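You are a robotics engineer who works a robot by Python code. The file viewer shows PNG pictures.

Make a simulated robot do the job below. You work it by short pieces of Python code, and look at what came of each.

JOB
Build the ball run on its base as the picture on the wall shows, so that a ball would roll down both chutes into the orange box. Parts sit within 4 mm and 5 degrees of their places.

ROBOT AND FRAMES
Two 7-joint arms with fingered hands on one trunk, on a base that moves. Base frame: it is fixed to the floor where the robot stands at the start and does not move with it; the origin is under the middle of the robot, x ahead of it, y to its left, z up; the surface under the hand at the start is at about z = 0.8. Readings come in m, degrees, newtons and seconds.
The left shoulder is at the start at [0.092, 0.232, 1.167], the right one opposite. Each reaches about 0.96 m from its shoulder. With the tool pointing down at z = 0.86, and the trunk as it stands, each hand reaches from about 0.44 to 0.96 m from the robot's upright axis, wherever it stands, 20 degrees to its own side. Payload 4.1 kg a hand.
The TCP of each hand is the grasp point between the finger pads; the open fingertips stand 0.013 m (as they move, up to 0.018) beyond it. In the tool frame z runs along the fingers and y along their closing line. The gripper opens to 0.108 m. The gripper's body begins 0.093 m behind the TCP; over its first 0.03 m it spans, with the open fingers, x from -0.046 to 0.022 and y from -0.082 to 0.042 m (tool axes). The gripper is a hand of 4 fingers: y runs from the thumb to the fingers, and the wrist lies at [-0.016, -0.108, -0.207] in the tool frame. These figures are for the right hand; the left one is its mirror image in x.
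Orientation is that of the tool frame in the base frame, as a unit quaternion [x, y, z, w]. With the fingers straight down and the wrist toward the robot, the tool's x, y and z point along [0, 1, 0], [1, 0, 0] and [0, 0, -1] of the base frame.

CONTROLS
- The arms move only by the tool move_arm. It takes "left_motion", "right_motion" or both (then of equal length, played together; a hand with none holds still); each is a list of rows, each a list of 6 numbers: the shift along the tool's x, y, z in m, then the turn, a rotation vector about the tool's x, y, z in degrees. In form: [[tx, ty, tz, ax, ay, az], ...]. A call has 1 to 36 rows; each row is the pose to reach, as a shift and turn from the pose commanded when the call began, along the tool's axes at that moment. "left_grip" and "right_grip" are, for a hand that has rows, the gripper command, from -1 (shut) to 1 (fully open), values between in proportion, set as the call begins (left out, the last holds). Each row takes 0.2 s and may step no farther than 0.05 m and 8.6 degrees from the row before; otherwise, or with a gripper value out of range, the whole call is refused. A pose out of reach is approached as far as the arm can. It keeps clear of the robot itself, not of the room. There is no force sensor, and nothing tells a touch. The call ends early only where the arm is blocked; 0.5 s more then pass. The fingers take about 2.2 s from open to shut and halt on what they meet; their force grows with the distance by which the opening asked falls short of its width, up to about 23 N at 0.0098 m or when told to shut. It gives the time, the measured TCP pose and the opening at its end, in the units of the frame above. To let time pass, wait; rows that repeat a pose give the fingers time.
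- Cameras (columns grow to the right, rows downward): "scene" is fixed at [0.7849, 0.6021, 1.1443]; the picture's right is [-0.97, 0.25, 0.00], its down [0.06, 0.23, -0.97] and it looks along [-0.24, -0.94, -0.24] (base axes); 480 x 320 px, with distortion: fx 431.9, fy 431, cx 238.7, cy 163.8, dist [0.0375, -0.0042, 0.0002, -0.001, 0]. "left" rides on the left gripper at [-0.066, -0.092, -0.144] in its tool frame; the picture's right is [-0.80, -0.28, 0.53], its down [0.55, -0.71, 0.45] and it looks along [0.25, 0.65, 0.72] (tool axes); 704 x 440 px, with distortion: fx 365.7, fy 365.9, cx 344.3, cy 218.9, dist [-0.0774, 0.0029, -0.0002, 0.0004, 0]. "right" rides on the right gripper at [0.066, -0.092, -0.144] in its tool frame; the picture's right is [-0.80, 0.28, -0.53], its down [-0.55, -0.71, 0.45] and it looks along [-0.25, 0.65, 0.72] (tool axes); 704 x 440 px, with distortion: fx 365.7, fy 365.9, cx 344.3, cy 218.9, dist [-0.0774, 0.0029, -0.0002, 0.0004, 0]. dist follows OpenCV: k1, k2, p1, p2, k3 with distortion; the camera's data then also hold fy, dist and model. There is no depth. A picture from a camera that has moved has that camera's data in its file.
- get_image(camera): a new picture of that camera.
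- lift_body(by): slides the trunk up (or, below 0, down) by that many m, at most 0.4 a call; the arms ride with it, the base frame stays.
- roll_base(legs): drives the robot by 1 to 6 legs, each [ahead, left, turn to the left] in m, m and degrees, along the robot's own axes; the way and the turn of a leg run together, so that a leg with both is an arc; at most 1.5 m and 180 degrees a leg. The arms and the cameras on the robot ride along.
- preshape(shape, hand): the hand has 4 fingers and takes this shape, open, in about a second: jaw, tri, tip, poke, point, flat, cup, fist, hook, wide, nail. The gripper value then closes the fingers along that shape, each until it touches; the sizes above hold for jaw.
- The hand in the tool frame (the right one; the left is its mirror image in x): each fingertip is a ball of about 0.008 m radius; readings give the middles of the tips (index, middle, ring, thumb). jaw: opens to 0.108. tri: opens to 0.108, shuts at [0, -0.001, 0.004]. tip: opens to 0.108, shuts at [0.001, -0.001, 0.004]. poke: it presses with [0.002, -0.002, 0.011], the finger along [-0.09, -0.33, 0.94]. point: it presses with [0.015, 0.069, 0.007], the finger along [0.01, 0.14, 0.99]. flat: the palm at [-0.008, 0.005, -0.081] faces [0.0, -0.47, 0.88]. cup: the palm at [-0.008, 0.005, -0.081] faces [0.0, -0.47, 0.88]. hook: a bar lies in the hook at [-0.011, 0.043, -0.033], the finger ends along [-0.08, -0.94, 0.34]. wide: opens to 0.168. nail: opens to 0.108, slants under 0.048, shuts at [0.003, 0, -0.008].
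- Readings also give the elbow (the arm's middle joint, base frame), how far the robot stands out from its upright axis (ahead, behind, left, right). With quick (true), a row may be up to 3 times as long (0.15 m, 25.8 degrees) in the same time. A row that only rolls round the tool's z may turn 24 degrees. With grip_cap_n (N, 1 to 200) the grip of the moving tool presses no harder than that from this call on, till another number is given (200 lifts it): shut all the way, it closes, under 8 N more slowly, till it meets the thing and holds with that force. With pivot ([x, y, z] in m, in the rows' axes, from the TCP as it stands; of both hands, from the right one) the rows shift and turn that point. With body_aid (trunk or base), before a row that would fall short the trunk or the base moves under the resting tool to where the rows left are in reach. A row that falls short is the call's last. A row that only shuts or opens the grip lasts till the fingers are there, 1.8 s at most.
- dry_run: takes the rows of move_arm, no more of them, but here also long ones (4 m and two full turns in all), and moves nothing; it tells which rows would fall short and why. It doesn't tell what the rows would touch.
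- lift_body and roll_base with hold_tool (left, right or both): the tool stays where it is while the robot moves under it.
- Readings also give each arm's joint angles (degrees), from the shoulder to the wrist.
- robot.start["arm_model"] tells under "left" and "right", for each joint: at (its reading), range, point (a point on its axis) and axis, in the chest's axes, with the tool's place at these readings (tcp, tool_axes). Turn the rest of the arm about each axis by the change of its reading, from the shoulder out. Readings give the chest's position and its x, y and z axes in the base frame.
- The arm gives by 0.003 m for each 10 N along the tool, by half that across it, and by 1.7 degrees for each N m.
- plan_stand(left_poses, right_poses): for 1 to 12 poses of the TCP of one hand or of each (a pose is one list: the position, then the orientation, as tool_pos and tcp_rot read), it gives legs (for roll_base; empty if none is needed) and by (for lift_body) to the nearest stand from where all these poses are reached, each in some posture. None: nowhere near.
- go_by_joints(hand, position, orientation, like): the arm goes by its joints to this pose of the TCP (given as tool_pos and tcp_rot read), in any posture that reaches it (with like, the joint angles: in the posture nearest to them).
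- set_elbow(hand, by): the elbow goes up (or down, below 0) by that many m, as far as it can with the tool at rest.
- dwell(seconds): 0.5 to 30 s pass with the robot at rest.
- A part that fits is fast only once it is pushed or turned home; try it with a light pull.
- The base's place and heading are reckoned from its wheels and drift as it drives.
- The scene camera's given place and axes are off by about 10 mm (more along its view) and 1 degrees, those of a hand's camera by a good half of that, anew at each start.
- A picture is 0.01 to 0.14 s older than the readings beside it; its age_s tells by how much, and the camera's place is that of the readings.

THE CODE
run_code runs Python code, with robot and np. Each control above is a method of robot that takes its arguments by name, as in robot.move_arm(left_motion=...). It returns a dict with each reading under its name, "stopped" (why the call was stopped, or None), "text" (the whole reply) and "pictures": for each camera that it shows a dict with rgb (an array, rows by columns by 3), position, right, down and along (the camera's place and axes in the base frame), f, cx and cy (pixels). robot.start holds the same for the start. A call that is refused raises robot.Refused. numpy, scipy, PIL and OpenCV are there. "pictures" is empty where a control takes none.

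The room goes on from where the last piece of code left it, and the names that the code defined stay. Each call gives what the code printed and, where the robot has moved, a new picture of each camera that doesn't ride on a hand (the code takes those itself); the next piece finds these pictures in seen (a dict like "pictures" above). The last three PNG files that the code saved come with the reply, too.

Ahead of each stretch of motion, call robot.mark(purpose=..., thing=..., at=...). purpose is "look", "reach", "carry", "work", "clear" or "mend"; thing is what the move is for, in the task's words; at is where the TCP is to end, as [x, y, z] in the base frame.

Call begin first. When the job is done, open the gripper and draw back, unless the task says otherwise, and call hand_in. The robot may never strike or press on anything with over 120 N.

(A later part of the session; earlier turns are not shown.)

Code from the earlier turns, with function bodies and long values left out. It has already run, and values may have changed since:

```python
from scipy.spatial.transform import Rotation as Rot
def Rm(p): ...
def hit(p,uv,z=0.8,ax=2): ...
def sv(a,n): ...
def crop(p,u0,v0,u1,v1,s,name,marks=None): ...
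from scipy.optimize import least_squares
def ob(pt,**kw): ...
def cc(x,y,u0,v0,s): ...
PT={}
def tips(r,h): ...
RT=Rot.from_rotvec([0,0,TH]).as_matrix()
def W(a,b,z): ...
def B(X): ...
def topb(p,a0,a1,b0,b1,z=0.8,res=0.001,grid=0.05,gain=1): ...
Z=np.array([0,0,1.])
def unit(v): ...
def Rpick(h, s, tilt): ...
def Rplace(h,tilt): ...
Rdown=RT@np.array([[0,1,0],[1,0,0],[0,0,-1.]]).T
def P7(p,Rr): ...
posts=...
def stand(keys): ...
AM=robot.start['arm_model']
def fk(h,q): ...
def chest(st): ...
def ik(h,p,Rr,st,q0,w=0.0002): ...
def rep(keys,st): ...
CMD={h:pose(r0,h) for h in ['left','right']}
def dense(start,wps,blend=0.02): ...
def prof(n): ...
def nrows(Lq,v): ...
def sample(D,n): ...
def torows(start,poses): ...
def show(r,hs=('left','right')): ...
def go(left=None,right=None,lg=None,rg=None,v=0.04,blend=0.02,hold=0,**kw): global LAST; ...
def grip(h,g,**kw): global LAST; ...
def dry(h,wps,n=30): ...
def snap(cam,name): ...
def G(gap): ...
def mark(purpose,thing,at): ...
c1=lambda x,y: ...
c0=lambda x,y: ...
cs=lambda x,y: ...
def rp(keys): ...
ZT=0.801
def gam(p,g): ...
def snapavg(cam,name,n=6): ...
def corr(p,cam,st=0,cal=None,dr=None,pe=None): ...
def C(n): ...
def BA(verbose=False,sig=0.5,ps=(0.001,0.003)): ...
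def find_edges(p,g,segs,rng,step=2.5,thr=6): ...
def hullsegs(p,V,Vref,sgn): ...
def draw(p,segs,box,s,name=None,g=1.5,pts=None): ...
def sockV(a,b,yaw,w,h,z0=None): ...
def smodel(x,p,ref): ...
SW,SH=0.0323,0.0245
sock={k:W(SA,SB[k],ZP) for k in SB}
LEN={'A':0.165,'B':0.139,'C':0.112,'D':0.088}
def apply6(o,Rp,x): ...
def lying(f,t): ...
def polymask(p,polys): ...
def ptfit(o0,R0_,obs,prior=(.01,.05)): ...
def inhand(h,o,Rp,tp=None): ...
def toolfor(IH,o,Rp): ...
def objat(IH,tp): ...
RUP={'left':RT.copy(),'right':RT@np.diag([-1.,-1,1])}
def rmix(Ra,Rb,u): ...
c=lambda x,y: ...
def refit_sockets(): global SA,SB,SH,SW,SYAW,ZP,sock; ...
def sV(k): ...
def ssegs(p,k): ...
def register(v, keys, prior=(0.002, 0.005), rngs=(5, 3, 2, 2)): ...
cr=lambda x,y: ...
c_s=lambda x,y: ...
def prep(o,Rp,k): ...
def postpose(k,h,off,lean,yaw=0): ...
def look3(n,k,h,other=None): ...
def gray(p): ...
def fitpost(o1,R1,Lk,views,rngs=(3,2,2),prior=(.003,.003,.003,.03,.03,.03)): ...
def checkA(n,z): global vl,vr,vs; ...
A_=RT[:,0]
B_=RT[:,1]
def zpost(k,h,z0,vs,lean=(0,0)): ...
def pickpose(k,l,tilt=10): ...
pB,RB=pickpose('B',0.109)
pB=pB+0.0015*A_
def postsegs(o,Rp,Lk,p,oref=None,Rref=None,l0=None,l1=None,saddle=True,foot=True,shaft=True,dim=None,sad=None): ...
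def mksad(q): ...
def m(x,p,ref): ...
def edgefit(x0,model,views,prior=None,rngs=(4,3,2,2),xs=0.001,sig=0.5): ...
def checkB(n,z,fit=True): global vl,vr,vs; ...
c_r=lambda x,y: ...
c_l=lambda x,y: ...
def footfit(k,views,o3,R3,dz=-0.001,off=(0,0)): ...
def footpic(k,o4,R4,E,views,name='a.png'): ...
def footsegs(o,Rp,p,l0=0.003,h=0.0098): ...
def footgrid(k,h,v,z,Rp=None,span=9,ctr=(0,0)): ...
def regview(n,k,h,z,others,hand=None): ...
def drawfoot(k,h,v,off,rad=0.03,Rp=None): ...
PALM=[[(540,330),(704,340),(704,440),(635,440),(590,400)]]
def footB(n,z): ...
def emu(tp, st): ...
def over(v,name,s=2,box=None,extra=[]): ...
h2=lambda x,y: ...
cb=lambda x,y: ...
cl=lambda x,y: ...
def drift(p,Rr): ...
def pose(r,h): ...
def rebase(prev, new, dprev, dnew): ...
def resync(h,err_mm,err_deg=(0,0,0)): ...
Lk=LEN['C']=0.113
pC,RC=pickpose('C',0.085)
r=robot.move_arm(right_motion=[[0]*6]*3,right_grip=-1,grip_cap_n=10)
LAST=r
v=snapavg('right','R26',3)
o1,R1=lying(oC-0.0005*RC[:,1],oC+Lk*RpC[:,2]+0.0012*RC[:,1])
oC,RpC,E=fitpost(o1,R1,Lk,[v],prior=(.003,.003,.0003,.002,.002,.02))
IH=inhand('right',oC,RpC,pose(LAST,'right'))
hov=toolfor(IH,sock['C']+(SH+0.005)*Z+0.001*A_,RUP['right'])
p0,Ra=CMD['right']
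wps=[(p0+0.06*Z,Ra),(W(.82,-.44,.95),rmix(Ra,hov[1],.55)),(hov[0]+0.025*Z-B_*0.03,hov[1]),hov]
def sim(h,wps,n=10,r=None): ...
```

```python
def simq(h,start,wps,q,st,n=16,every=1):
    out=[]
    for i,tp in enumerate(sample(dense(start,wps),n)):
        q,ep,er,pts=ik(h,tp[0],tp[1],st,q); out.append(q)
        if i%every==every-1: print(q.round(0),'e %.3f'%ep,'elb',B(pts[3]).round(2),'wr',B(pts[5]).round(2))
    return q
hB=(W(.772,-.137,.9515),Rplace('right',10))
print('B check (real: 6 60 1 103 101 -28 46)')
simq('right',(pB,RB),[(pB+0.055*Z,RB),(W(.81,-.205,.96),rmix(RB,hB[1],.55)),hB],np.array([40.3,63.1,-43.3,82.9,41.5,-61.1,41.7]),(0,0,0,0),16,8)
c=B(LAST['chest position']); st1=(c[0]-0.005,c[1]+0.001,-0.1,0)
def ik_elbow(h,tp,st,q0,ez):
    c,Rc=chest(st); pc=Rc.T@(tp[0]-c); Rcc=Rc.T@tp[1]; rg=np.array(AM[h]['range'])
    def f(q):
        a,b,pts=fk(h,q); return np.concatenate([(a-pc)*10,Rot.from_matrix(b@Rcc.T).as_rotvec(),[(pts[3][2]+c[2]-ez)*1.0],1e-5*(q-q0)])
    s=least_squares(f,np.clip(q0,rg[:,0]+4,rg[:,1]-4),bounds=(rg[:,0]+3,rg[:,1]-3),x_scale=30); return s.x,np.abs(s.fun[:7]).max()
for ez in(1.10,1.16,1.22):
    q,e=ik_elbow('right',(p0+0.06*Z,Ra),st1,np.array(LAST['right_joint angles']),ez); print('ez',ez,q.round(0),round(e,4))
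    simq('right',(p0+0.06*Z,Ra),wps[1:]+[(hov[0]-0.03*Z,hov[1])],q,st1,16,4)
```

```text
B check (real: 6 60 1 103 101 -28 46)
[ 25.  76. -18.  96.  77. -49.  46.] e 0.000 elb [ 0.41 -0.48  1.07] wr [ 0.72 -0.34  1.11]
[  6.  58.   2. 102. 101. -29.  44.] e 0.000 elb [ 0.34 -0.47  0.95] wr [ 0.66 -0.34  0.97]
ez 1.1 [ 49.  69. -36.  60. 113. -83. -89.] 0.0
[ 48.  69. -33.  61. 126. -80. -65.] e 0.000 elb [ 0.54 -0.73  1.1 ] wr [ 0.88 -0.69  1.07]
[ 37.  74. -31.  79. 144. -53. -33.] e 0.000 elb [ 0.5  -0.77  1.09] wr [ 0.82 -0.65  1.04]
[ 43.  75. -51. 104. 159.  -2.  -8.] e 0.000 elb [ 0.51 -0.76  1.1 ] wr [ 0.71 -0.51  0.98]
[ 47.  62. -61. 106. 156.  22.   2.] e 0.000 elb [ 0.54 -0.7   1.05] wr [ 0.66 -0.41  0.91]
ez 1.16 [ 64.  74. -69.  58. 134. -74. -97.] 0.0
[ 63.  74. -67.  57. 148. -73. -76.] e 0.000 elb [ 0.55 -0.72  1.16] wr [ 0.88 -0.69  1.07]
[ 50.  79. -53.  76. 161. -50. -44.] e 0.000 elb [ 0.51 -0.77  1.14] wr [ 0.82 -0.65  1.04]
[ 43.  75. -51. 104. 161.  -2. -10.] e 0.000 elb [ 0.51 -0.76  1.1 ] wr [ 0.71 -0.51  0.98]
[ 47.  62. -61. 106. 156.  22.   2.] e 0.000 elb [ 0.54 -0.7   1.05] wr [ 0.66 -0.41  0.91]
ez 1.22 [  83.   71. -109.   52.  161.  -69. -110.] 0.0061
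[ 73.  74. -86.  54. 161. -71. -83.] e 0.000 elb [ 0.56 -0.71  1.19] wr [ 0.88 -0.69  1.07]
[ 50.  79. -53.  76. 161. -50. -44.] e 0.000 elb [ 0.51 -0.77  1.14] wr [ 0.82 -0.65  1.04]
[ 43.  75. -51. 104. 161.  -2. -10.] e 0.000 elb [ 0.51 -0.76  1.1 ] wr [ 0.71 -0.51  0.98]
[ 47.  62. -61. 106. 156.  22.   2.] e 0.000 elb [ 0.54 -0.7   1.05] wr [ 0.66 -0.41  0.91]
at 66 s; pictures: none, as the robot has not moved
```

```python
for ez in(1.07,1.085):
    q,e=ik_elbow('right',(p0+0.06*Z,Ra),st1,np.array(LAST['right_joint angles']),ez); print('ez',ez,q.round(0),round(e,4))
    simq('right',(p0+0.06*Z,Ra),wps[1:]+[(hov[0]-0.03*Z,hov[1])],q,st1,18,3)
mark('carry','third post',hov[0]-(SH+0.005)*Z)
r=go(right=[(p0+0.06*Z,Ra)],v=0.025)
r=robot.set_elbow(hand='right',by=float(1.092-r['right_elbow'][2])); LAST=r; show(r,['right']); print(r['right_fingertips'])
simq('right',CMD['right'],wps[1:]+[(hov[0]-0.03*Z,hov[1])],np.array(r['right_joint angles']),st1,18,3)
dry('right',wps[1:])
```

```text
ez 1.07 [ 45.  64. -23.  61. 103. -89. -87.] 0.0
[ 45.  64. -20.  60. 110. -88. -73.] e 0.000 elb [ 0.54 -0.72  1.07] wr [ 0.88 -0.69  1.08]
[ 39.  64. -16.  67. 120. -79. -48.] e 0.000 elb [ 0.52 -0.73  1.05] wr [ 0.86 -0.68  1.06]
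[ 30.  66. -14.  81. 128. -59. -23.] e 0.000 elb [ 0.49 -0.76  1.03] wr [ 0.82 -0.65  1.04]
[ 28.  69. -27. 100. 126. -24.   6.] e 0.000 elb [ 0.48 -0.78  1.04] wr [ 0.75 -0.57  1.  ]
[ 52.  73. -65. 111. 154.  18.   9.] e 0.000 elb [ 0.54 -0.73  1.11] wr [ 0.67 -0.46  0.97]
[ 49.  63. -66. 107. 152.  24.   8.] e 0.000 elb [ 0.55 -0.7   1.06] wr [ 0.66 -0.41  0.91]
ez 1.085 [ 47.  67. -29.  60. 108. -86. -88.] 0.0
[ 47.  66. -27.  60. 115. -85. -74.] e 0.000 elb [ 0.54 -0.72  1.08] wr [ 0.88 -0.69  1.08]
[ 42.  68. -24.  66. 126. -76. -51.] e 0.000 elb [ 0.53 -0.74  1.07] wr [ 0.86 -0.68  1.06]
[ 33.  71. -23.  80. 136. -55. -28.] e 0.000 elb [ 0.5  -0.77  1.06] wr [ 0.82 -0.65  1.04]
[ 33.  73. -35.  99. 140. -21.  -4.] e 0.000 elb [ 0.49 -0.78  1.07] wr [ 0.75 -0.57  1.  ]
[ 49.  72. -60. 110. 160.  16.   1.] e 0.000 elb [ 0.53 -0.74  1.1 ] wr [ 0.67 -0.46  0.97]
[ 46.  62. -61. 106. 156.  22.   2.] e 0.000 elb [ 0.54 -0.7   1.04] wr [ 0.66 -0.41  0.91]
t 67.3 stopped: None
right at [ 0.8729 -0.5811  0.8789] err mm [-1.5  1.3  1.6] deg [-0.31  0.25 -0.11] gap 0.0135 q [41.1, 57.6, -4.9, 63.4, 89.8, -98.2, -83.8] elb [ 0.54 -0.7   1.03]
t 68.5 stopped: None
right at [ 0.8731 -0.5811  0.8787] err mm [-1.3  1.2  1.4] deg [-0.19  0.29 -0.21] gap 0.0139 q [46.6, 68.7, -30.2, 62.8, 109.8, -85.0, -86.4] elb [ 0.54 -0.73  1.09]
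[[0.0091, 0.0121, 0.005], [-0.0105, 0.012, 0.0039], [-0.0266, -0.0037, -0.0716], [-0.0005, -0.0198, 0.0026]]
[ 47.  67. -29.  60. 116. -85. -75.] e 0.000 elb [ 0.54 -0.72  1.09] wr [ 0.88 -0.69  1.08]
[ 42.  68. -25.  66. 127. -75. -51.] e 0.000 elb [ 0.53 -0.74  1.08] wr [ 0.86 -0.68  1.06]
[ 34.  72. -24.  80. 137. -55. -29.] e 0.000 elb [ 0.5  -0.77  1.07] wr [ 0.82 -0.65  1.04]
[ 33.  74. -36.  98. 142. -21.  -6.] e 0.000 elb [ 0.49 -0.78  1.07] wr [ 0.75 -0.57  1.  ]
[ 49.  72. -59. 110. 161.  15.   0.] e 0.000 elb [ 0.53 -0.74  1.1 ] wr [ 0.67 -0.46  0.97]
[ 46.  62. -61. 106. 156.  22.   2.] e 0.000 elb [ 0.54 -0.7   1.04] wr [ 0.66 -0.41  0.91]
every row is in reach
right fingertips at the last pose, as now bent (base frame): [[0.647, -0.479, 0.936], [0.646, -0.483, 0.917], [0.601, -0.548, 0.913], [0.617, -0.47, 0.926]]
at 69 s; pictures: scene
```

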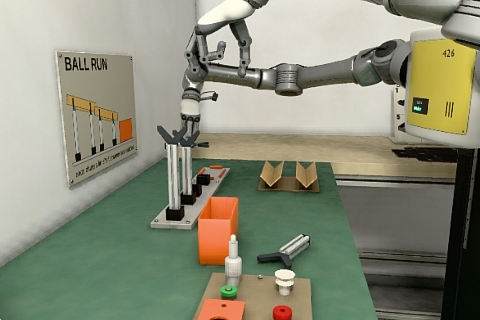

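```python
mid=(W(.794,-.33,.955),rmix(Ra,hov[1],.79))
r=go(right=[wps[1],mid],v=0.035)
if r['right_elbow'][2]>1.02 and not r['stopped']:
    r=go(right=[wps[2],(hov[0]+0.002*Z,hov[1])],v=0.03,hold=1); print(r['right_fingertips'])
    vr=snapavg('right','R27',3); vs=snapavg('scene','S27',3); vl=snapavg('left','L27',3)
    oP,RP=objat(IH,pose(r,'right'))
    draw(vr,postsegs(oP,RP,Lk,vr)+sum([ssegs(vr,k) for k in 'ABC'],[]),(100,100,620,440),3,'a.png',g=1.4)
    a=draw(vl,postsegs(oP,RP,Lk,vl)+sum([ssegs(vl,k) for k in 'ABCD'],[]),(430,160,600,320),6,g=1.5)
    b=draw(vs,postsegs(oP,RP,Lk,vs)+ssegs(vs,'C'),(160,100,230,220),8,g=1.2); sv(np.hstack([a,b]),'b.png')
```

```text
t 73.0 stopped: None
right at [ 0.7922 -0.3273  0.9554] err mm [-1.8  2.7  0.4] deg [-0.1   0.07 -0.02] gap 0.014 q [34.9, 75.6, -39.1, 103.4, 138.1, -13.1, 2.6] elb [ 0.49 -0.78  1.08]
t 76.3 stopped: None
right at [ 0.7693 -0.1996  0.9288] err mm [-1.3  0.9 -0.2] deg [-0.3   0.27  0.16] gap 0.0136 q [59.6, 67.1, -75.1, 111.4, 154.1, 28.8, 13.3] elb [ 0.56 -0.69  1.11]
[[0.0091, 0.0121, 0.005], [-0.0085, 0.0122, 0.0047], [-0.0266, -0.0037, -0.0716], [-0.0005, -0.0198, 0.0026]]
at 76 s; pictures: scene, a.png, b.png
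```

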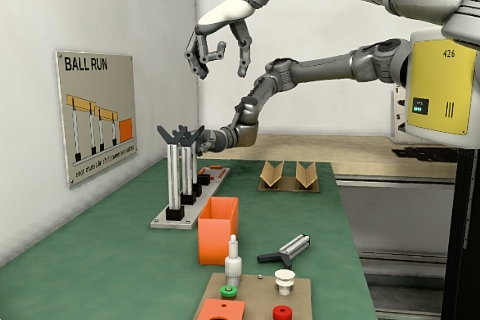

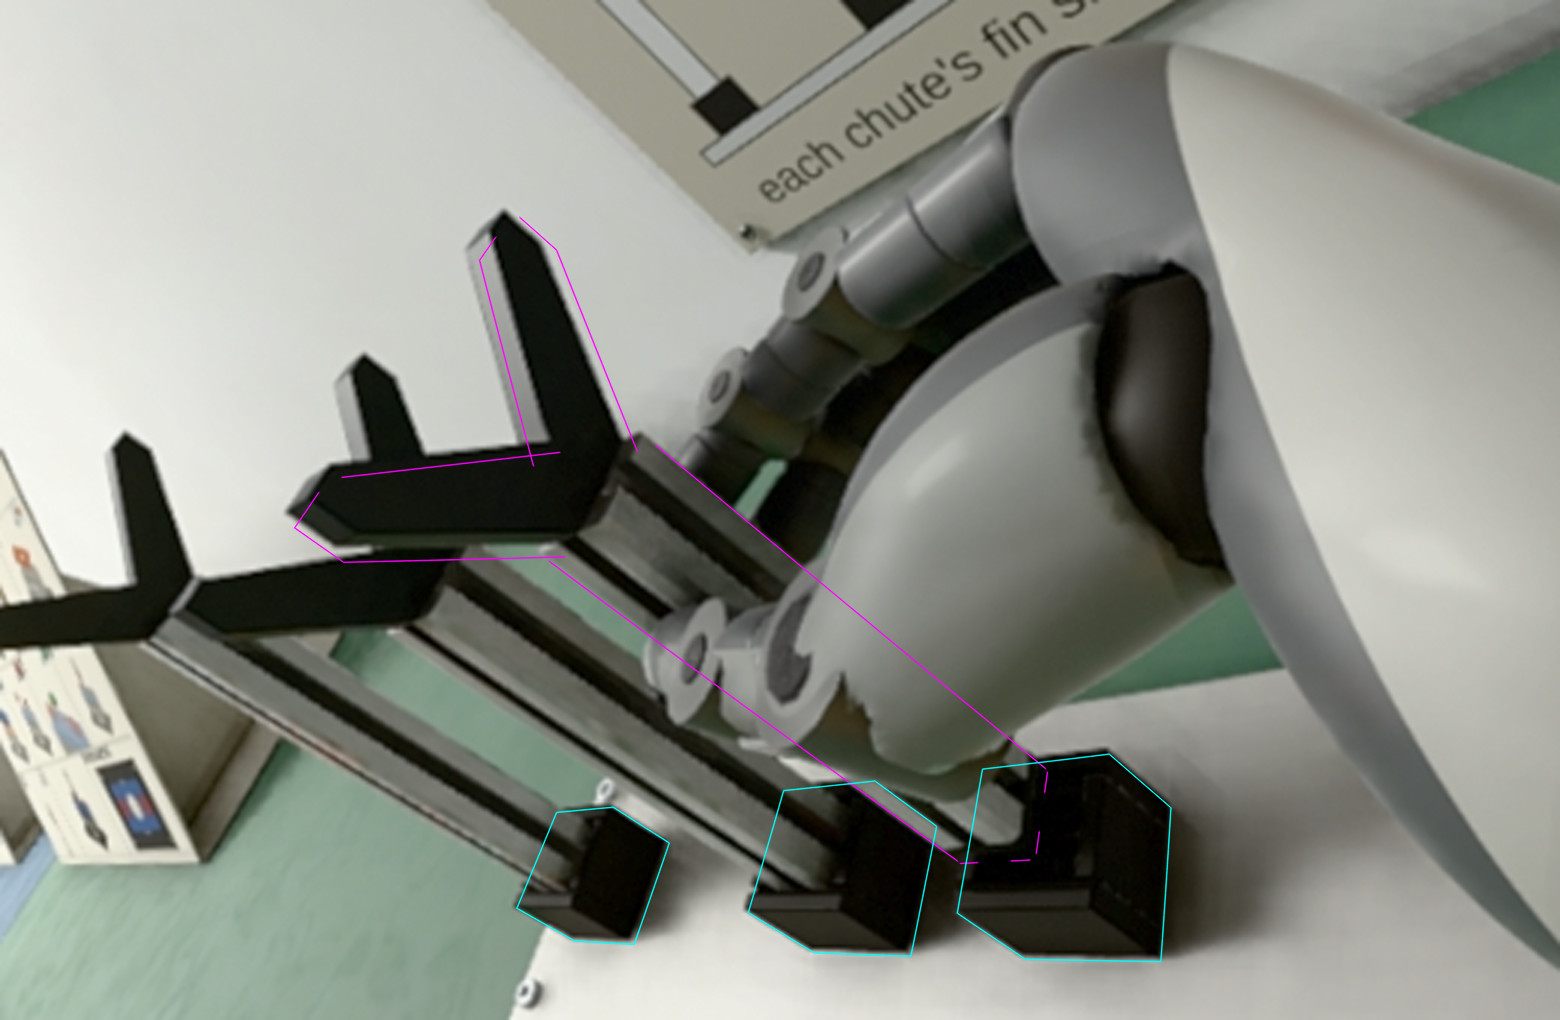

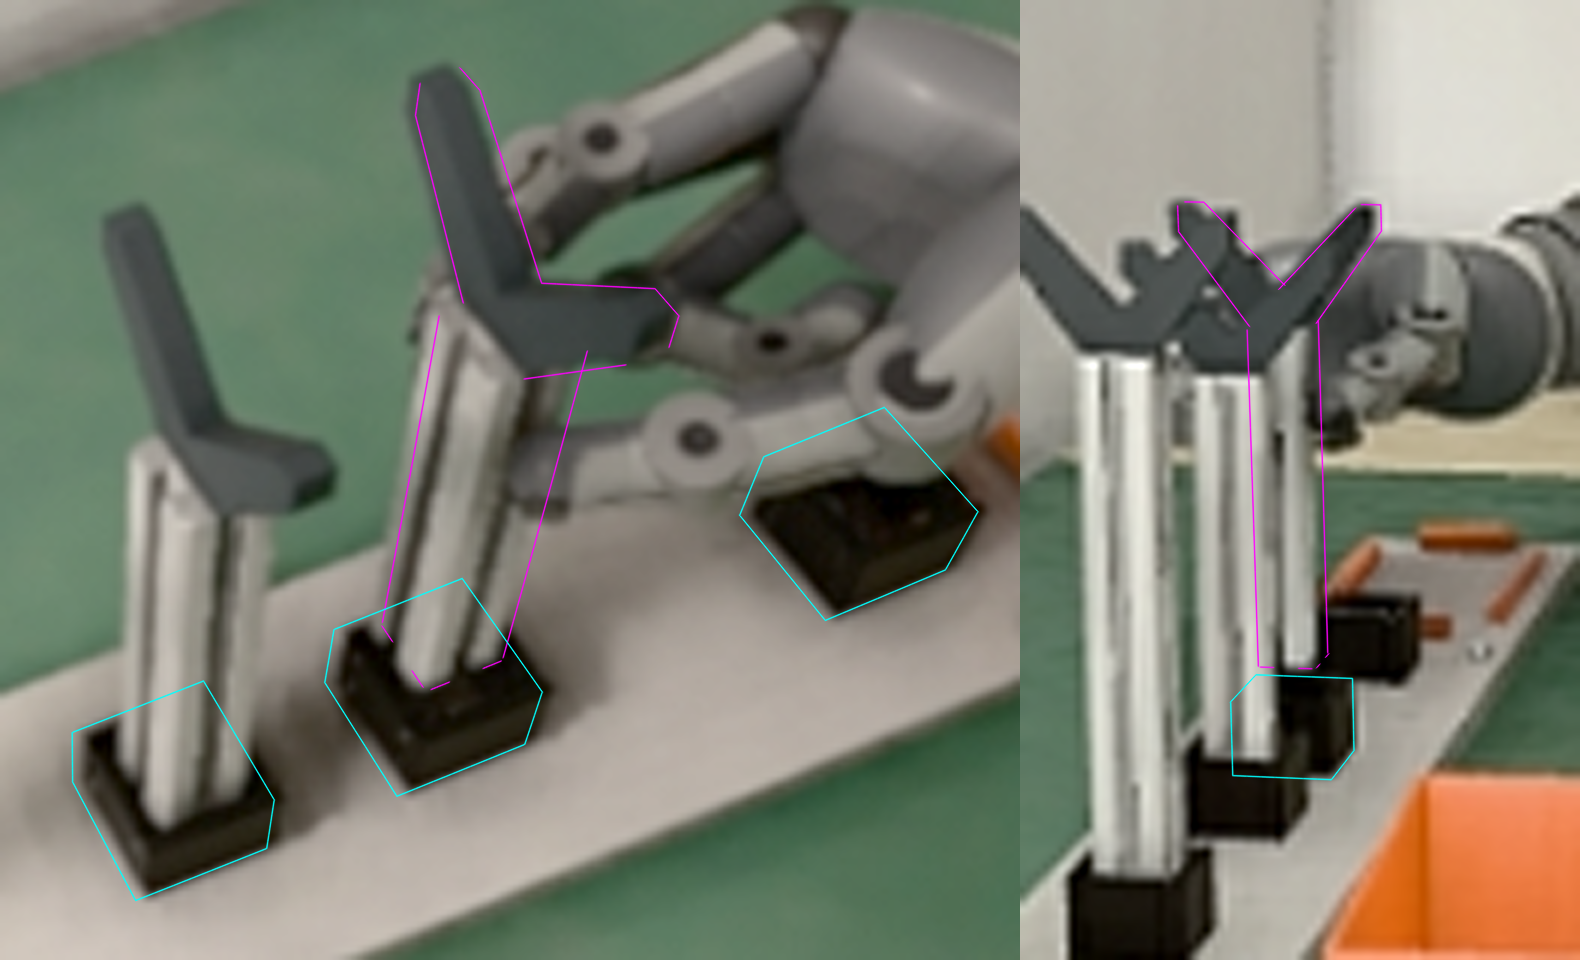

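```python
def foot2(n,k,z,others,regL='ABCD',regR=None,snap_=True,ctr=(0,0)):
    global va,vb
    if snap_: snapavg('right','R'+n,2); snapavg('left','L'+n,2)
    va=register(regview('R'+n,k,'right',z,others,PALM),regR or k,prior=(.002,.001),rngs=(4,3,2))
    vb=regview('L'+n,k,'right',z,others); vb=register(vb,regL,prior=(.003,.003),rngs=(3,2,2))
    fa=footgrid(k,'right',va,z,ctr=ctr); fb=footgrid(k,'right',vb,z,ctr=ctr); print(n,z,'own',np.round(fa,2),'left',np.round(fb,2))
    sv(np.hstack([drawfoot(k,'right',va,(fa[0],fa[1],z)),drawfoot(k,'right',vb,(fb[0],fb[1],z))]),'a.png'); return fa,fb
fa,fb=foot2('27','C',32,'AB',regL='ABC',snap_=False)
def topfit(k,o0,Rp0,views,rngs=(4,3,2)):
    vv=[]
    for v in views: q=dict(v); q.pop('mask',None); q['kw']=dict(foot=False,shaft=False); vv.append(q)
    o,Rp,E=fitpost(o0,Rp0,LEN[k],vv,rngs=rngs,prior=(.003,.003,.002,.02,.02,.02)); top=o+LEN[k]*Rp[:,2]
    print('top',(B(top-sock[k])*1e3).round(1)); prep(o,Rp,k); return o,Rp,E
o1,R1=ptfit(*postpose('C','right',(fa[0],fa[1],32),(0,0)),[(va,(-0.0315,.004,Lk+.038),cc(504,208,100,100,3)),(va,(0.0315,-.004,Lk+.038),cc(287,511,100,100,3)),(va,(0,.004,Lk+.012),cc(548,441,100,100,3)),(vb,(-0.0315,0,Lk+.038),cc(432,68,430,160,6))],prior=(.001,.03))
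o3,R3,E=topfit('C',o1,R1,[va,vb],rngs=(2,2))
a=draw(va,postsegs(o3,R3,Lk,va),(180,150,480,410),3,g=1.4,pts=[e[2] for e in E[0]])
b=draw(vb,postsegs(o3,R3,Lk,vb)+ssegs(vb,'C'),(470,165,560,295),6,g=1.4,pts=[e[2] for e in E[1]]); sv(np.hstack([a,b]),'b.png')
```

```text
edges [(54, 0.18)]
register [ 0.4 -0.2  0.5] [ 0. -0. -0.]
edges [(79, 0.1)]
register [-1.  -1.5  0.5] [-0.05  0.02 -0.02]
27 32 own [2.25 5.   6.9 ] left [1.5 4.5 8. ]
pt res [ 0.6  0.3 -0.1  0.5 -0.3 -0.7 -0.1 -0.1]
edges [(122, 0.13), (41, 0.2)]
top [  1.5   4.  145.6]
foot-socket mm [ 1.9  4.4 32.6] lean a,b deg [-0.17 -0.19] yaw 1.84
at 76 s; pictures: a.png, b.png
```

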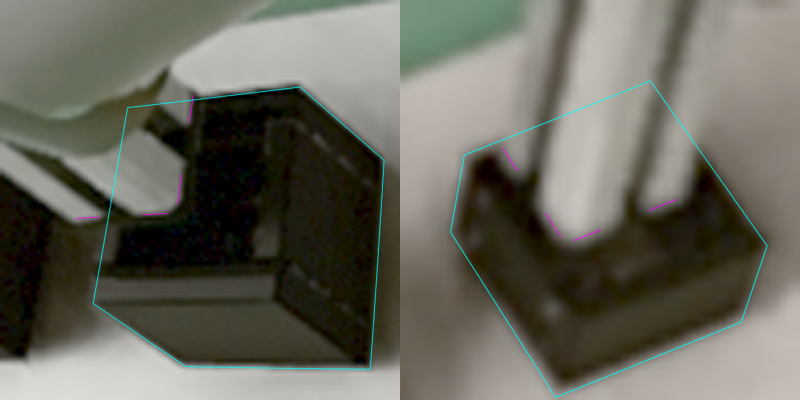

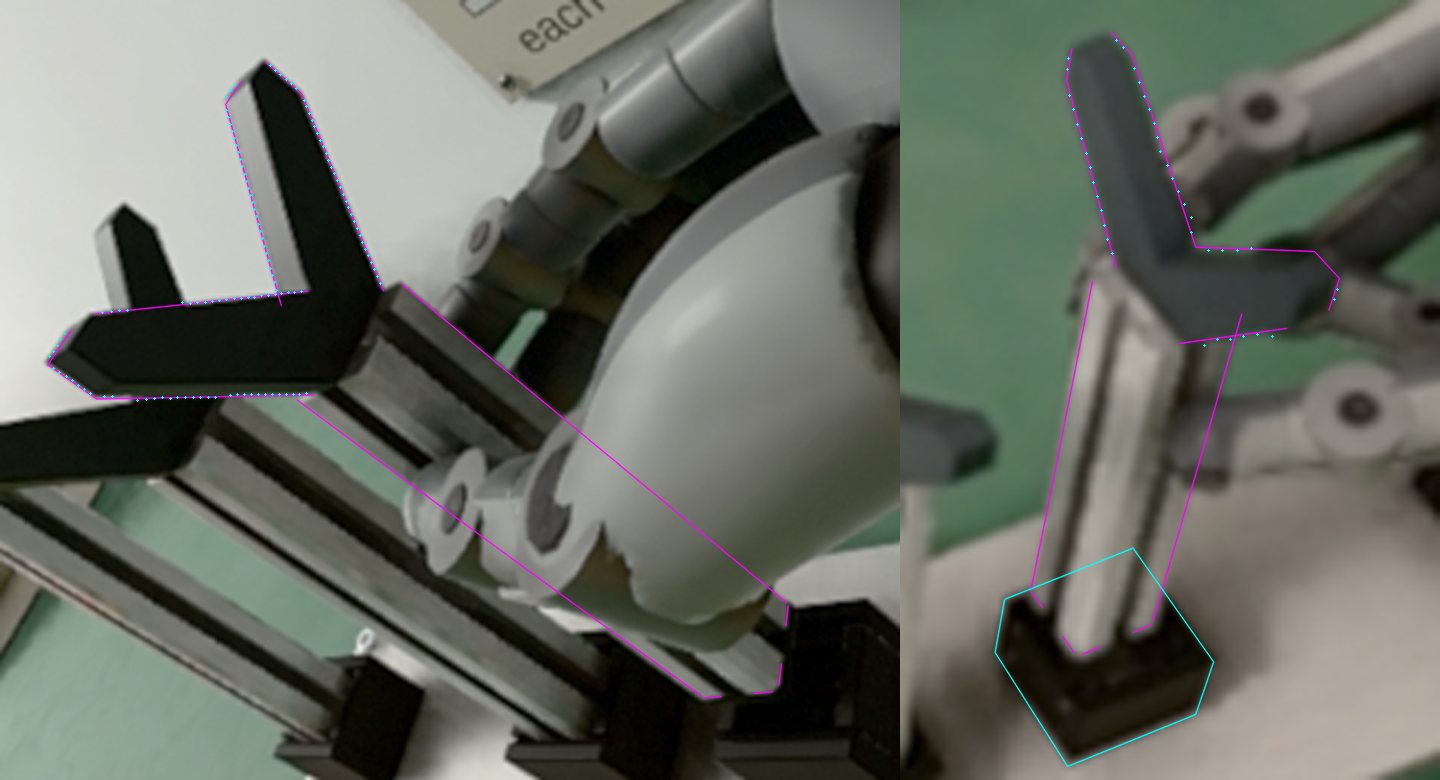

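```python
p0,Ra=CMD['right']
Rn=Rot.from_euler('z',-1.2,degrees=True).as_matrix()
ft=o3; p1=ft+Rn@(p0-ft)+W(-0.0018,-0.0046,-0.0055)
r=go(right=[(p1,Rn@Ra)],v=0.004,hold=1); print(r['right_fingertips'])
fa,fb=foot2('28','C',27,'AB',regL='ABC')
```

```text
t 77.8 stopped: None
right at [ 0.769  -0.203   0.9234] err mm [ 0.5  2.2 -0.1] deg [-0.    0.16  0.02] gap 0.0136 q [58.1, 67.0, -74.6, 112.0, 153.1, 30.7, 13.4] elb [ 0.56 -0.69  1.1 ]
[[0.0091, 0.0121, 0.005], [-0.0085, 0.0122, 0.0047], [-0.0266, -0.0037, -0.0716], [-0.0005, -0.0198, 0.0026]]
edges [(53, 0.21)]
register [-0.4 -0.7 -0.2] [-0.  0.  0.]
edges [(80, 0.12)]
register [-1.  -1.4  0.5] [-0.04  0.02 -0.02]
28 27 own [0.75 0.25 5.5 ] left [0.5  0.75 7.7 ]
at 78 s; pictures: scene, a.png
```

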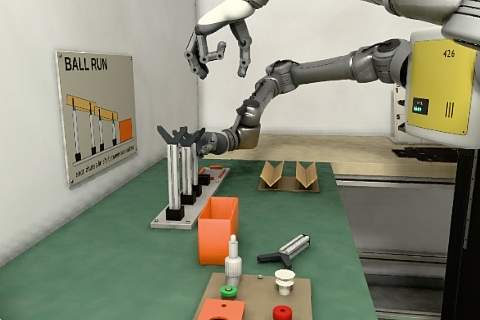

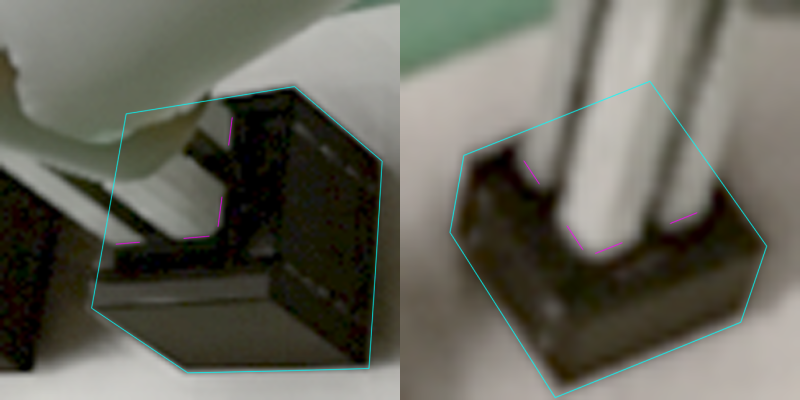

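```python
def insert(k,z,thing,off=(0,0)):
    p0,Ra=CMD['right']; e0=pose(LAST,'right')[0][2]-p0[2]; p1=p0+W(off[0]*1e-3,off[1]*1e-3,0)
    mark('work',thing,p1-(z+2.5)*1e-3*Z)
    r=go(right=[(p1-0.009*Z,Ra)],v=0.004); e1=pose(r,'right')[0][2]-CMD['right'][0][2]
    if e1-e0>0.003: print('RESISTS',e0,e1); return False
    r=go(right=[(p1-((z+2.5)*1e-3+max(0,e1-e0))*Z,Ra)],v=0.006); print(r['right_fingertips']); return True
insert('C',27,'third post',(-0.4,-0.4))
vr=snapavg('right','R29',2); vs=snapavg('scene','S29',2); snapavg('left','L29',2)
vb=register(regview('L29','C','right',0,'AB'),'ABC',prior=(.003,.003),rngs=(3,2,2))
va=register(regview('R29','C','right',0,'AB',PALM),'C',prior=(.002,.001),rngs=(4,3,2))
o3,R3,E=topfit('C',*postpose('C','right',(0,0,1),(0,0)),[va,vb],rngs=(4,3,2))
a=draw(va,postsegs(o3,R3,Lk,va)+ssegs(va,'C'),(180,150,480,410),3,g=1.4,pts=[e[2] for e in E[0]])
b=draw(vb,postsegs(o3,R3,Lk,vb)+ssegs(vb,'C'),(470,165,560,295),6,g=1.4,pts=[e[2] for e in E[1]]); sv(np.hstack([a,b]),'b.png')
```

```text
t 79.3 stopped: None
right at [ 0.7683 -0.2059  0.915 ] err mm [ 0.2 -0.3  0.5] deg [ 0.04  0.22 -0.06] gap 0.0136 q [56.8, 66.5, -74.2, 111.5, 151.6, 30.5, 13.9] elb [ 0.56 -0.69  1.1 ]
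t 81.0 stopped: None
right at [ 0.7678 -0.2045  0.8971] err mm [-0.3  1.2  3.7] deg [ 0.29  0.15 -0.02] gap 0.0136 q [54.3, 64.8, -73.4, 110.0, 148.3, 30.4, 15.0] elb [ 0.56 -0.69  1.08]
[[0.0091, 0.0121, 0.005], [-0.0093, 0.0128, 0.0044], [-0.0266, -0.0037, -0.0716], [-0.0005, -0.0198, 0.0026]]
edges [(82, 0.14)]
register [-0.1 -0.8  0.8] [-0.03 -0.01 -0.01]
edges [(44, 0.11)]
register [ 0.5 -0.7 -0.1] [-0. -0. -0.]
edges [(130, 0.1), (38, 0.17)]
top [ 1.000e-01 -1.200e+00  1.135e+02]
foot-socket mm [0.1 0.1 0.5] lean a,b deg [-0.02 -0.62] yaw 0.48
at 81 s; pictures: scene, b.png
```

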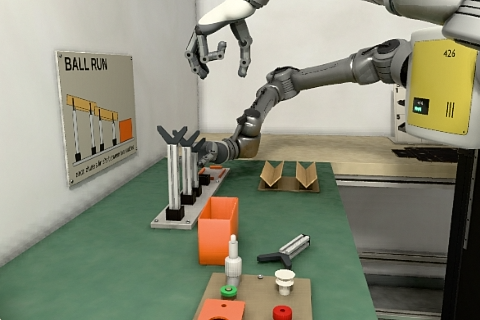

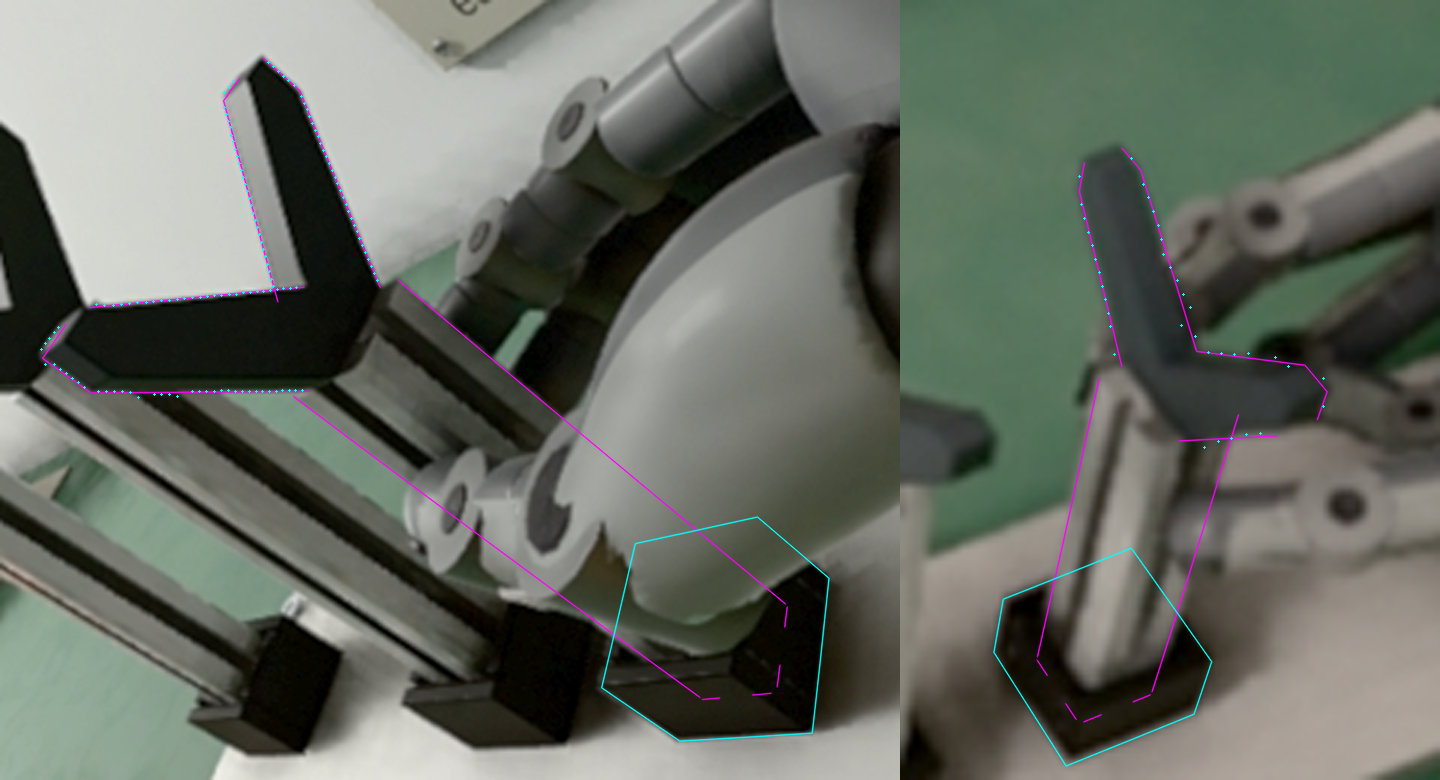

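```python
LEN['D']=0.088
vL=C('L13'); vS=C('S0')
f=hit(vL,h2(1346,848),0.818); t=hit(vL,h2(1175,840),0.818); print(B(f),B(t),np.linalg.norm(f-t))
f[2]=t[2]=ZT+.01
oD,RpD,E=fitpost(*lying(f,t),0.088,[vL,vS],rngs=(4,3,2),prior=(.003,.003,.0001,.0005,.0005,.05)); posts['D']=(oD,oD+0.088*RpD[:,2]); print(B(posts['D']).round(4))
a=draw(vL,postsegs(oD,RpD,0.088,vL),(530,370,690,440),6,g=1.2); b=draw(vS,postsegs(oD,RpD,0.088,vS),(250,225,320,277),8,g=1.2)
sv(np.hstack([a[:416],b]),'a.png')
sv(topb(C('R23'),0.42,0.66,-0.52,-0.22,0.846,0.0003,0.02),'b.png')
sv(topb(C('L13'),0.56,0.72,0.0,0.22,PT['box_nr'][2],0.0003,0.02),'c.png')
rp(['box_fr','box_nr','box_fl','box_nl','ch1_fl','ch1_nl','ch2_fl'])
```

```text
[0.48016783 0.05606996 0.818     ] [0.51884289 0.13545689 0.818     ] 0.0883065405321746
edges [(108, 0.22), (31, 0.44)]
[[0.4805 0.0553 0.811 ]
 [0.5194 0.1343 0.811 ]]
box_fr [0.6701 0.0448 0.8849] {'S0': [-0.3, -0.4], 'R0': [0.0, 0.0], 'L0': [-0.0, 0.1]}
box_nr [0.6159 0.0417 0.8849] {'S0': [-0.2, -0.2], 'R0': [-0.1, 0.0]}
box_fl [0.6637 0.1707 0.8851] {'S0': [0.1, 0.2], 'L0': [0.0, -0.0]}
box_nl [0.6098 0.1675 0.885 ] {'S0': [0.1, 0.1], 'L0': [0.0, -0.1]}
ch1_fl [ 0.5997 -0.276   0.848 ] {'S0': [0.1, 0.0], 'R0': [0.0, -0.0]}
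ch1_nl [ 0.5434 -0.276   0.8482] {'S0': [-0.1, -0.0], 'R0': [-0.0, 0.0]}
ch2_fl [ 0.5041 -0.2763  0.8477] {'S0': [-0.0, -0.0], 'R0': [-0.0, 0.0]}
at 81 s; pictures: a.png, b.png, c.png
```

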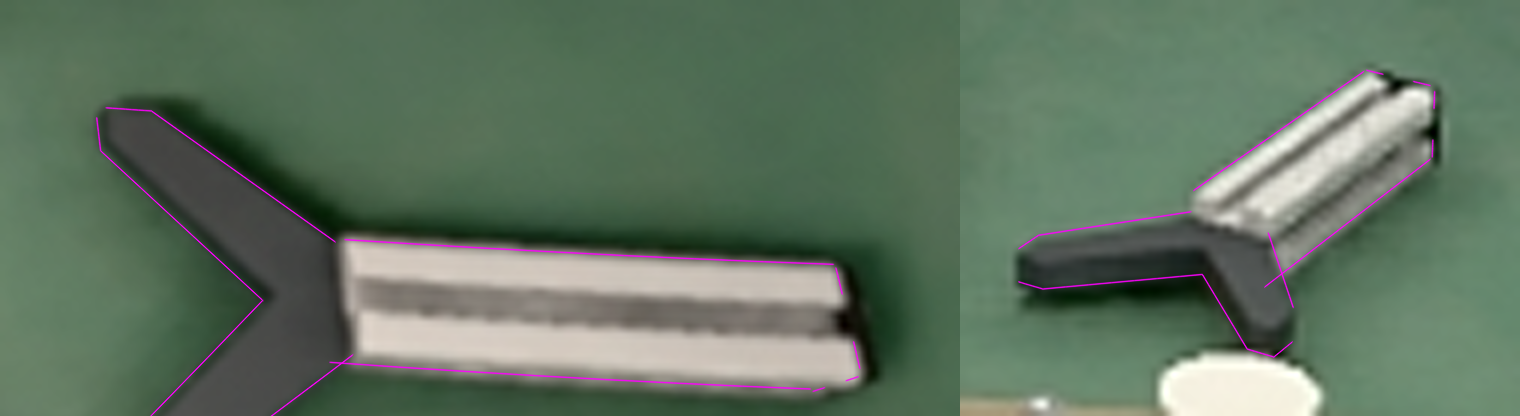

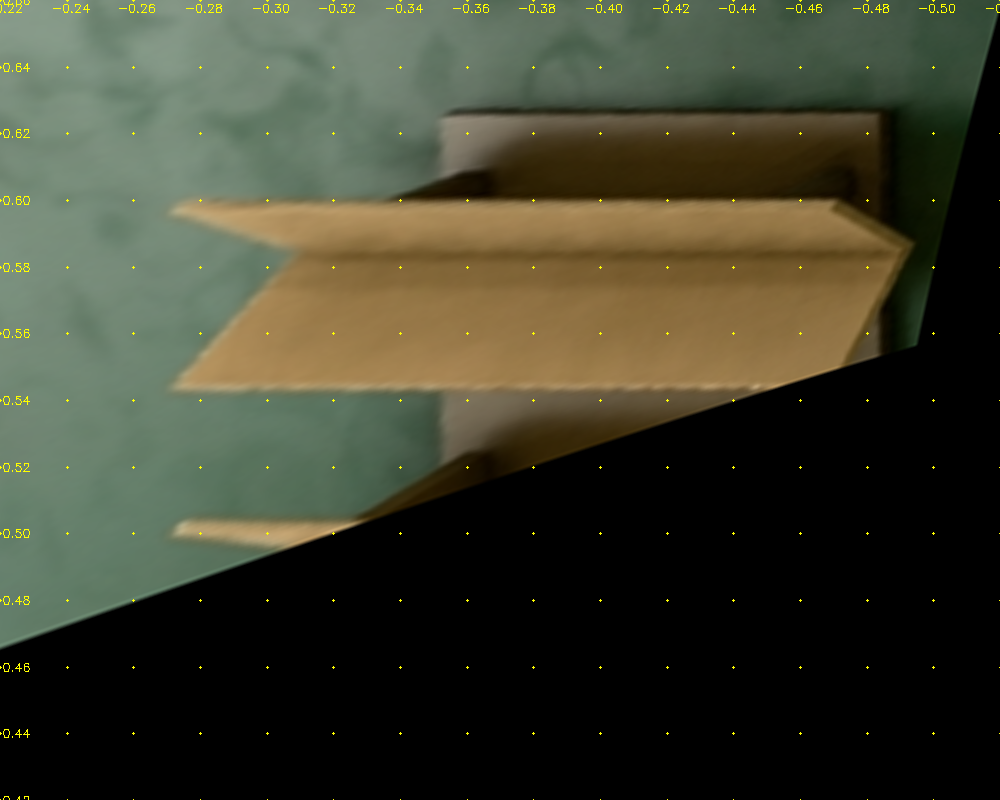

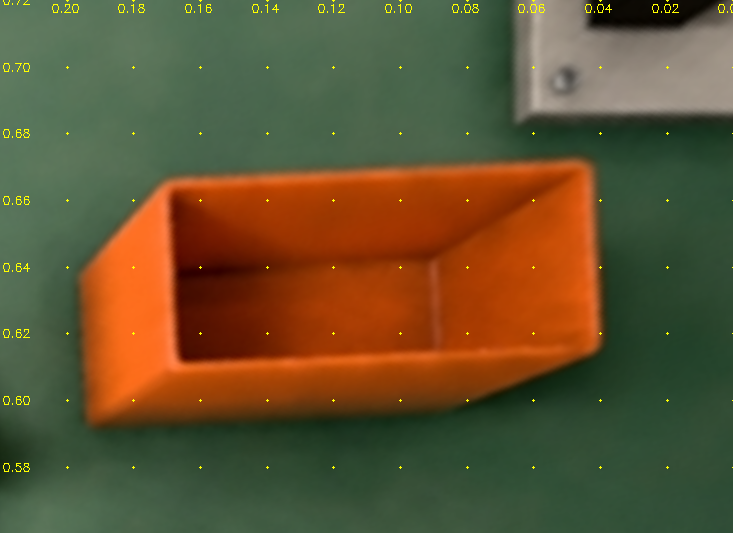

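```python
import time
def rotm(ax,t):
    Kx=np.array([[0,-ax[2],ax[1]],[ax[2],0,-ax[0]],[-ax[1],ax[0],0]]); return np.eye(3)+np.sin(t)*Kx+(1-np.cos(t))*Kx@Kx
def fkj(h,q):
    m=AM[h]; Rr=np.eye(3); t=np.zeros(3); pts=[]; axs=[]
    for i in range(7):
        ax=unit(m['axis'][i]); pt=np.array(m['point'][i]); pts.append(Rr@pt+t); axs.append(Rr@ax)
        Ri=rotm(ax,np.radians(q[i]-m['at'][i])); t=t+Rr@(pt-Ri@pt); Rr=Rr@Ri
    p=Rr@np.array(m['tcp'])+t; pts=np.array(pts); axs=np.array(axs)
    return p,Rr@np.array(m['tool_axes']).T,pts,np.vstack([np.cross(axs,p-pts).T,axs.T*0.3])
def ikf(h,p,Rr,st,q):
    c,Rc=chest(st); pc=Rc.T@(p-c); Rcc=Rc.T@Rr; rg=np.array(AM[h]['range']); lo,hi=rg[:,0]+3,rg[:,1]-3; q=q.copy()
    for it in range(25):
        a,b,pts,J=fkj(h,q); e=np.concatenate([pc-a,0.3*Rot.from_matrix(Rcc@b.T).as_rotvec()])
        if np.abs(e).max()<2e-4: break
        free=np.ones(7)
        for _ in range(3):
            Jf=J*free; dq=Jf.T@np.linalg.solve(Jf@Jf.T+1e-4*np.eye(6),e)
            bl=((q>=hi)&(dq>0))|((q<=lo)&(dq<0))
            if not bl.any(): break
            free[bl]=0
        dq=np.degrees(dq); dq*=min(1,8/np.abs(dq).max()); q=np.clip(q+dq,lo,hi)
    return q,np.abs(e).max(),pts@Rc.T+c
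def Ry(deg): return Rot.from_rotvec(RT[:,0]*np.radians(deg)).as_matrix()
def Rzz(deg): return Rot.from_euler('z',deg,degrees=True).as_matrix()
Rslope=Ry(12.8)@Rdown; print(B(Rslope[:,0]).round(2))
pD,RD_=pickpose('D',0.064); RQ=Rplace('right',10); qD=sock['D']+0.064*Z-0.008*B_+0.005*A_
bx=W(.640,.106,.872); RX=Rzz(2.9)@Rdown; bq=W(.7644,-.4215,.883)
h1,h2_=W(.5716,-.373,.85),W(.476,-.373,.85); l1,l2=W(.764,-.2565,.955),W(.764,-.0815,1.008)
SEQ=[('Dp',[(pD+0.12*Z,RD_),(pD,RD_)]),('Dq',[(pD+0.09*Z,RD_),(W(.62,-.2,.97),rmix(RD_,RQ,.5)),(qD+0.06*Z,RQ),(qD,RQ)]),
 ('Xp',[(qD-0.05*RQ[:,2]+0.02*Z,RQ),(W(.62,-.25,1.02),rmix(RQ,RX,.6)),(bx+0.1*Z,RX),(bx,RX)]),('Xq',[(bx+0.1*Z,RX),(W(.64,-.35,.97),Rdown),(bq+0.04*Z,Rdown),(bq,Rdown)]),
 ('H1p',[(bq+0.07*Z,Rdown),(h1+0.08*Z,Rdown),(h1,Rdown)]),('H1q',[(h1+0.15*Z,Rdown),(l1+0.05*Z,Rslope),(l1,Rslope)]),
 ('H2p',[(l1+0.05*Z,Rslope),(h2_+0.12*Z,Rdown),(h2_,Rdown)]),('H2q',[(h2_+0.15*Z,Rdown),(l2+0.05*Z,Rslope),(l2,Rslope)])]
def simall(st,q,start,seq=SEQ,h='right',verbose=False):
    rg=np.array(AM[h]['range']); out=[]; cur=start
    for name,w in seq:
        D=dense(cur,w); em=0; mm=99; ez=9
        for tp in sample(D,max(6,int(D[2]/0.04))):
            q,e,pts=ikf(h,tp[0],tp[1],st,q); em=max(em,e); mm=min(mm,np.min(np.minimum(q-rg[:,0],rg[:,1]-q))); ez=min(ez,pts[3][2])
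        cur=w[-1]; out.append('%s e%.0f m%.0f z%.2f'%(name,em*1e3,mm,ez))
        if verbose: print(name,q.round(0),'elb',B(pts[3]).round(2),'wr',B(pts[5]).round(2))
    print(st,' | '.join(out))
p0,Ra=CMD['right']; upC=(W(.66,-.30,1.06),rmix(Ra,Rdown,.6)); q=np.array(LAST['right_joint angles'])
for tp in sample(dense(CMD['right'],[(p0-0.055*Ra[:,2]+0.015*Z,Ra),upC]),12): q,e,pts=ikf('right',tp[0],tp[1],st1,q)
print(q.round(0),e,B(pts[3])); qup=q
def ride(tp,sa,sb):
    Rr=Rzz(sb[2]-sa[2]); return Rr@(tp[0]-W(sa[0],sa[1],0))+W(sb[0],sb[1],sb[3]-sa[3]),Rr@tp[1]
for st in [(0,0,0,0),(0,0.08,0,0),(-0.03,0.04,0,0),(0.03,0.1,-15,0),(0,0.1,-22,0),(0.03,0.15,-22,0),(0.03,0.12,0,0),(0,0.05,10,0)]:
    simall(st,qup,ride(upC,st1,st))
```

```text
[-0.    0.98  0.22]
[ 130.   74. -144.  125.  161.   14.   17.] 0.08199516515397684 [ 0.49760111 -0.67020132  1.38917335]
(0, 0, 0, 0) Dp e128 m3 z1.34 | Dq e35 m3 z1.16 | Xp e85 m3 z1.17 | Xq e83 m3 z1.23 | H1p e0 m8 z1.30 | H1q e0 m5 z1.31 | H2p e8 m3 z1.34 | H2q e26 m3 z1.35
(0, 0.08, 0, 0) Dp e143 m3 z1.35 | Dq e102 m3 z1.17 | Xp e99 m3 z1.15 | Xq e0 m4 z1.23 | H1p e0 m3 z1.22 | H1q e0 m7 z1.23 | H2p e6 m3 z1.27 | H2q e21 m3 z1.35
(-0.03, 0.04, 0, 0) Dp e136 m3 z1.34 | Dq e16 m3 z1.12 | Xp e90 m3 z1.12 | Xq e64 m3 z1.23 | H1p e0 m3 z1.30 | H1q e0 m3 z1.30 | H2p e0 m3 z1.30 | H2q e9 m3 z1.31
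(0.03, 0.1, -15, 0) Dp e120 m3 z1.35 | Dq e24 m3 z1.10 | Xp e78 m3 z1.10 | Xq e0 m3 z1.28 | H1p e0 m3 z1.25 | H1q e0 m4 z1.25 | H2p e3 m3 z1.13 | H2q e18 m3 z1.25
(0, 0.1, -22, 0) Dp e122 m3 z1.35 | Dq e4 m3 z1.02 | Xp e74 m3 z1.00 | Xq e0 m3 z1.26 | H1p e0 m3 z1.26 | H1q e0 m3 z1.27 | H2p e0 m3 z1.24 | H2q e0 m3 z1.25
(0.03, 0.15, -22, 0) Dp e107 m3 z1.35 | Dq e8 m3 z1.00 | Xp e76 m3 z1.00 | Xq e0 m3 z1.25 | H1p e0 m3 z1.26 | H1q e0 m3 z1.27 | H2p e0 m3 z1.19 | H2q e0 m6 z1.25
(0.03, 0.12, 0, 0) Dp e161 m3 z1.18 | Dq e156 m3 z1.09 | Xp e91 m3 z1.08 | Xq e12 m3 z1.17 | H1p e0 m3 z1.19 | H1q e0 m3 z1.19 | H2p e21 m3 z1.26 | H2q e34 m3 z1.31
(0, 0.05, 10, 0) Dp e191 m3 z1.17 | Dq e186 m3 z1.10 | Xp e71 m3 z1.09 | Xq e21 m3 z1.14 | H1p e0 m3 z1.07 | H1q e0 m3 z1.08 | H2p e19 m3 z1.04 | H2q e20 m3 z1.04
at 81 s; pictures: none, as the robot has not moved
```

```python
def family(h,tp,st,seeds=None):
    rg=np.array(AM[h]['range']); sol=[]; rs=np.random.RandomState(0)
    for i in range(40):
        q0=np.array([60,60,-60,100,60,-60,60.])+rs.randn(7)*[30,25,40,15,40,25,50]; q0=np.clip(q0,rg[:,0]+5,rg[:,1]-5)
        for _ in range(3): q0,e,pts=ikf(h,tp[0],tp[1],st,q0)
        if e<5e-4: sol.append((np.min(np.minimum(q0-rg[:,0],rg[:,1]-q0)),q0,B(pts[3])))
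    return sorted(sol,key=lambda s:-s[0])
t0=time.time()
for st in [(0,0,0,0),(0,0.08,0,0),(-0.03,0.04,0,0),(0.03,0.1,-15,0),(0,0.1,-22,0),(0.03,0.15,-22,0),(0.03,0.12,0,0),(0,0.1,-10,-0.06),(0.0,0.08,0,-0.08)]:
    s=[x for x in family('right',(pD+0.12*Z,RD_),st) if x[2][2]>1.0]
    if not s: print(st,'none'); continue
    print(round(s[0][0]),s[0][1].round(0),s[0][2].round(2)); simall(st,s[0][1],(pD+0.13*Z,RD_))
print(time.time()-t0)
```

```text
17 [ 131.   27. -127.  127.   97.  -66.  152.] [ 0.43 -0.03  1.42]
(0, 0, 0, 0) Dp e0 m8 z1.33 | Dq e35 m3 z1.16 | Xp e85 m3 z1.17 | Xq e83 m3 z1.23 | H1p e0 m8 z1.30 | H1q e0 m5 z1.31 | H2p e8 m3 z1.34 | H2q e26 m3 z1.35
5 [ 116.   47. -115.  139.   84.  -86.  155.] [ 0.51 -0.08  1.35]
(0, 0.08, 0, 0) Dp e0 m5 z1.26 | Dq e102 m3 z1.17 | Xp e99 m3 z1.15 | Xq e0 m4 z1.23 | H1p e0 m3 z1.22 | H1q e0 m7 z1.23 | H2p e6 m3 z1.27 | H2q e21 m3 z1.35
14 [ 129.   34. -130.  130.   90.  -67.  150.] [ 0.43 -0.04  1.41]
(-0.03, 0.04, 0, 0) Dp e0 m10 z1.32 | Dq e16 m3 z1.12 | Xp e90 m3 z1.12 | Xq e64 m3 z1.23 | H1p e0 m3 z1.30 | H1q e0 m3 z1.30 | H2p e0 m3 z1.30 | H2q e9 m3 z1.31
11 [ 147.   11. -136.  133.   94.  -43.  152.] [0.34 0.06 1.46]
(0.03, 0.1, -15, 0) Dp e0 m3 z1.35 | Dq e24 m3 z1.10 | Xp e78 m3 z1.10 | Xq e0 m3 z1.28 | H1p e0 m3 z1.25 | H1q e0 m4 z1.25 | H2p e3 m3 z1.13 | H2q e18 m3 z1.25
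20 [ 137.   15. -126.  124.   92.  -57.  144.] [ 0.36 -0.01  1.43]
(0, 0.1, -22, 0) Dp e0 m14 z1.33 | Dq e4 m3 z1.02 | Xp e74 m3 z1.00 | Xq e0 m3 z1.26 | H1p e0 m3 z1.26 | H1q e0 m3 z1.27 | H2p e0 m3 z1.24 | H2q e0 m3 z1.25
9 [ 148.   11. -138.  134.   86.  -41.  152.] [0.33 0.07 1.46]
(0.03, 0.15, -22, 0) Dp e0 m3 z1.36 | Dq e8 m3 z1.00 | Xp e76 m3 z1.00 | Xq e0 m3 z1.25 | H1p e0 m3 z1.26 | H1q e0 m3 z1.27 | H2p e0 m3 z1.19 | H2q e0 m6 z1.25
(0.03, 0.12, 0, 0) none
11 [ 146.   26. -135.  133.   99.  -54.  142.] [ 0.34 -0.    1.43]
(0, 0.1, -10, -0.06) Dp e0 m7 z1.34 | Dq e22 m3 z0.99 | Xp e70 m3 z1.00 | Xq e68 m3 z1.21 | H1p e7 m3 z1.26 | H1q e21 m3 z1.31 | H2p e17 m3 z1.25 | H2q e0 m3 z1.09
6 [ 147.   36. -137.  138.  101.  -60.  143.] [ 0.37 -0.03  1.42]
(0.0, 0.08, 0, -0.08) Dp e0 m5 z1.34 | Dq e70 m3 z1.00 | Xp e67 m3 z1.00 | Xq e0 m3 z1.10 | H1p e0 m3 z1.07 | H1q e0 m3 z1.09 | H2p e46 m3 z1.11 | H2q e43 m3 z1.27
21.522833824157715
at 81 s; pictures: none, as the robot has not moved
```

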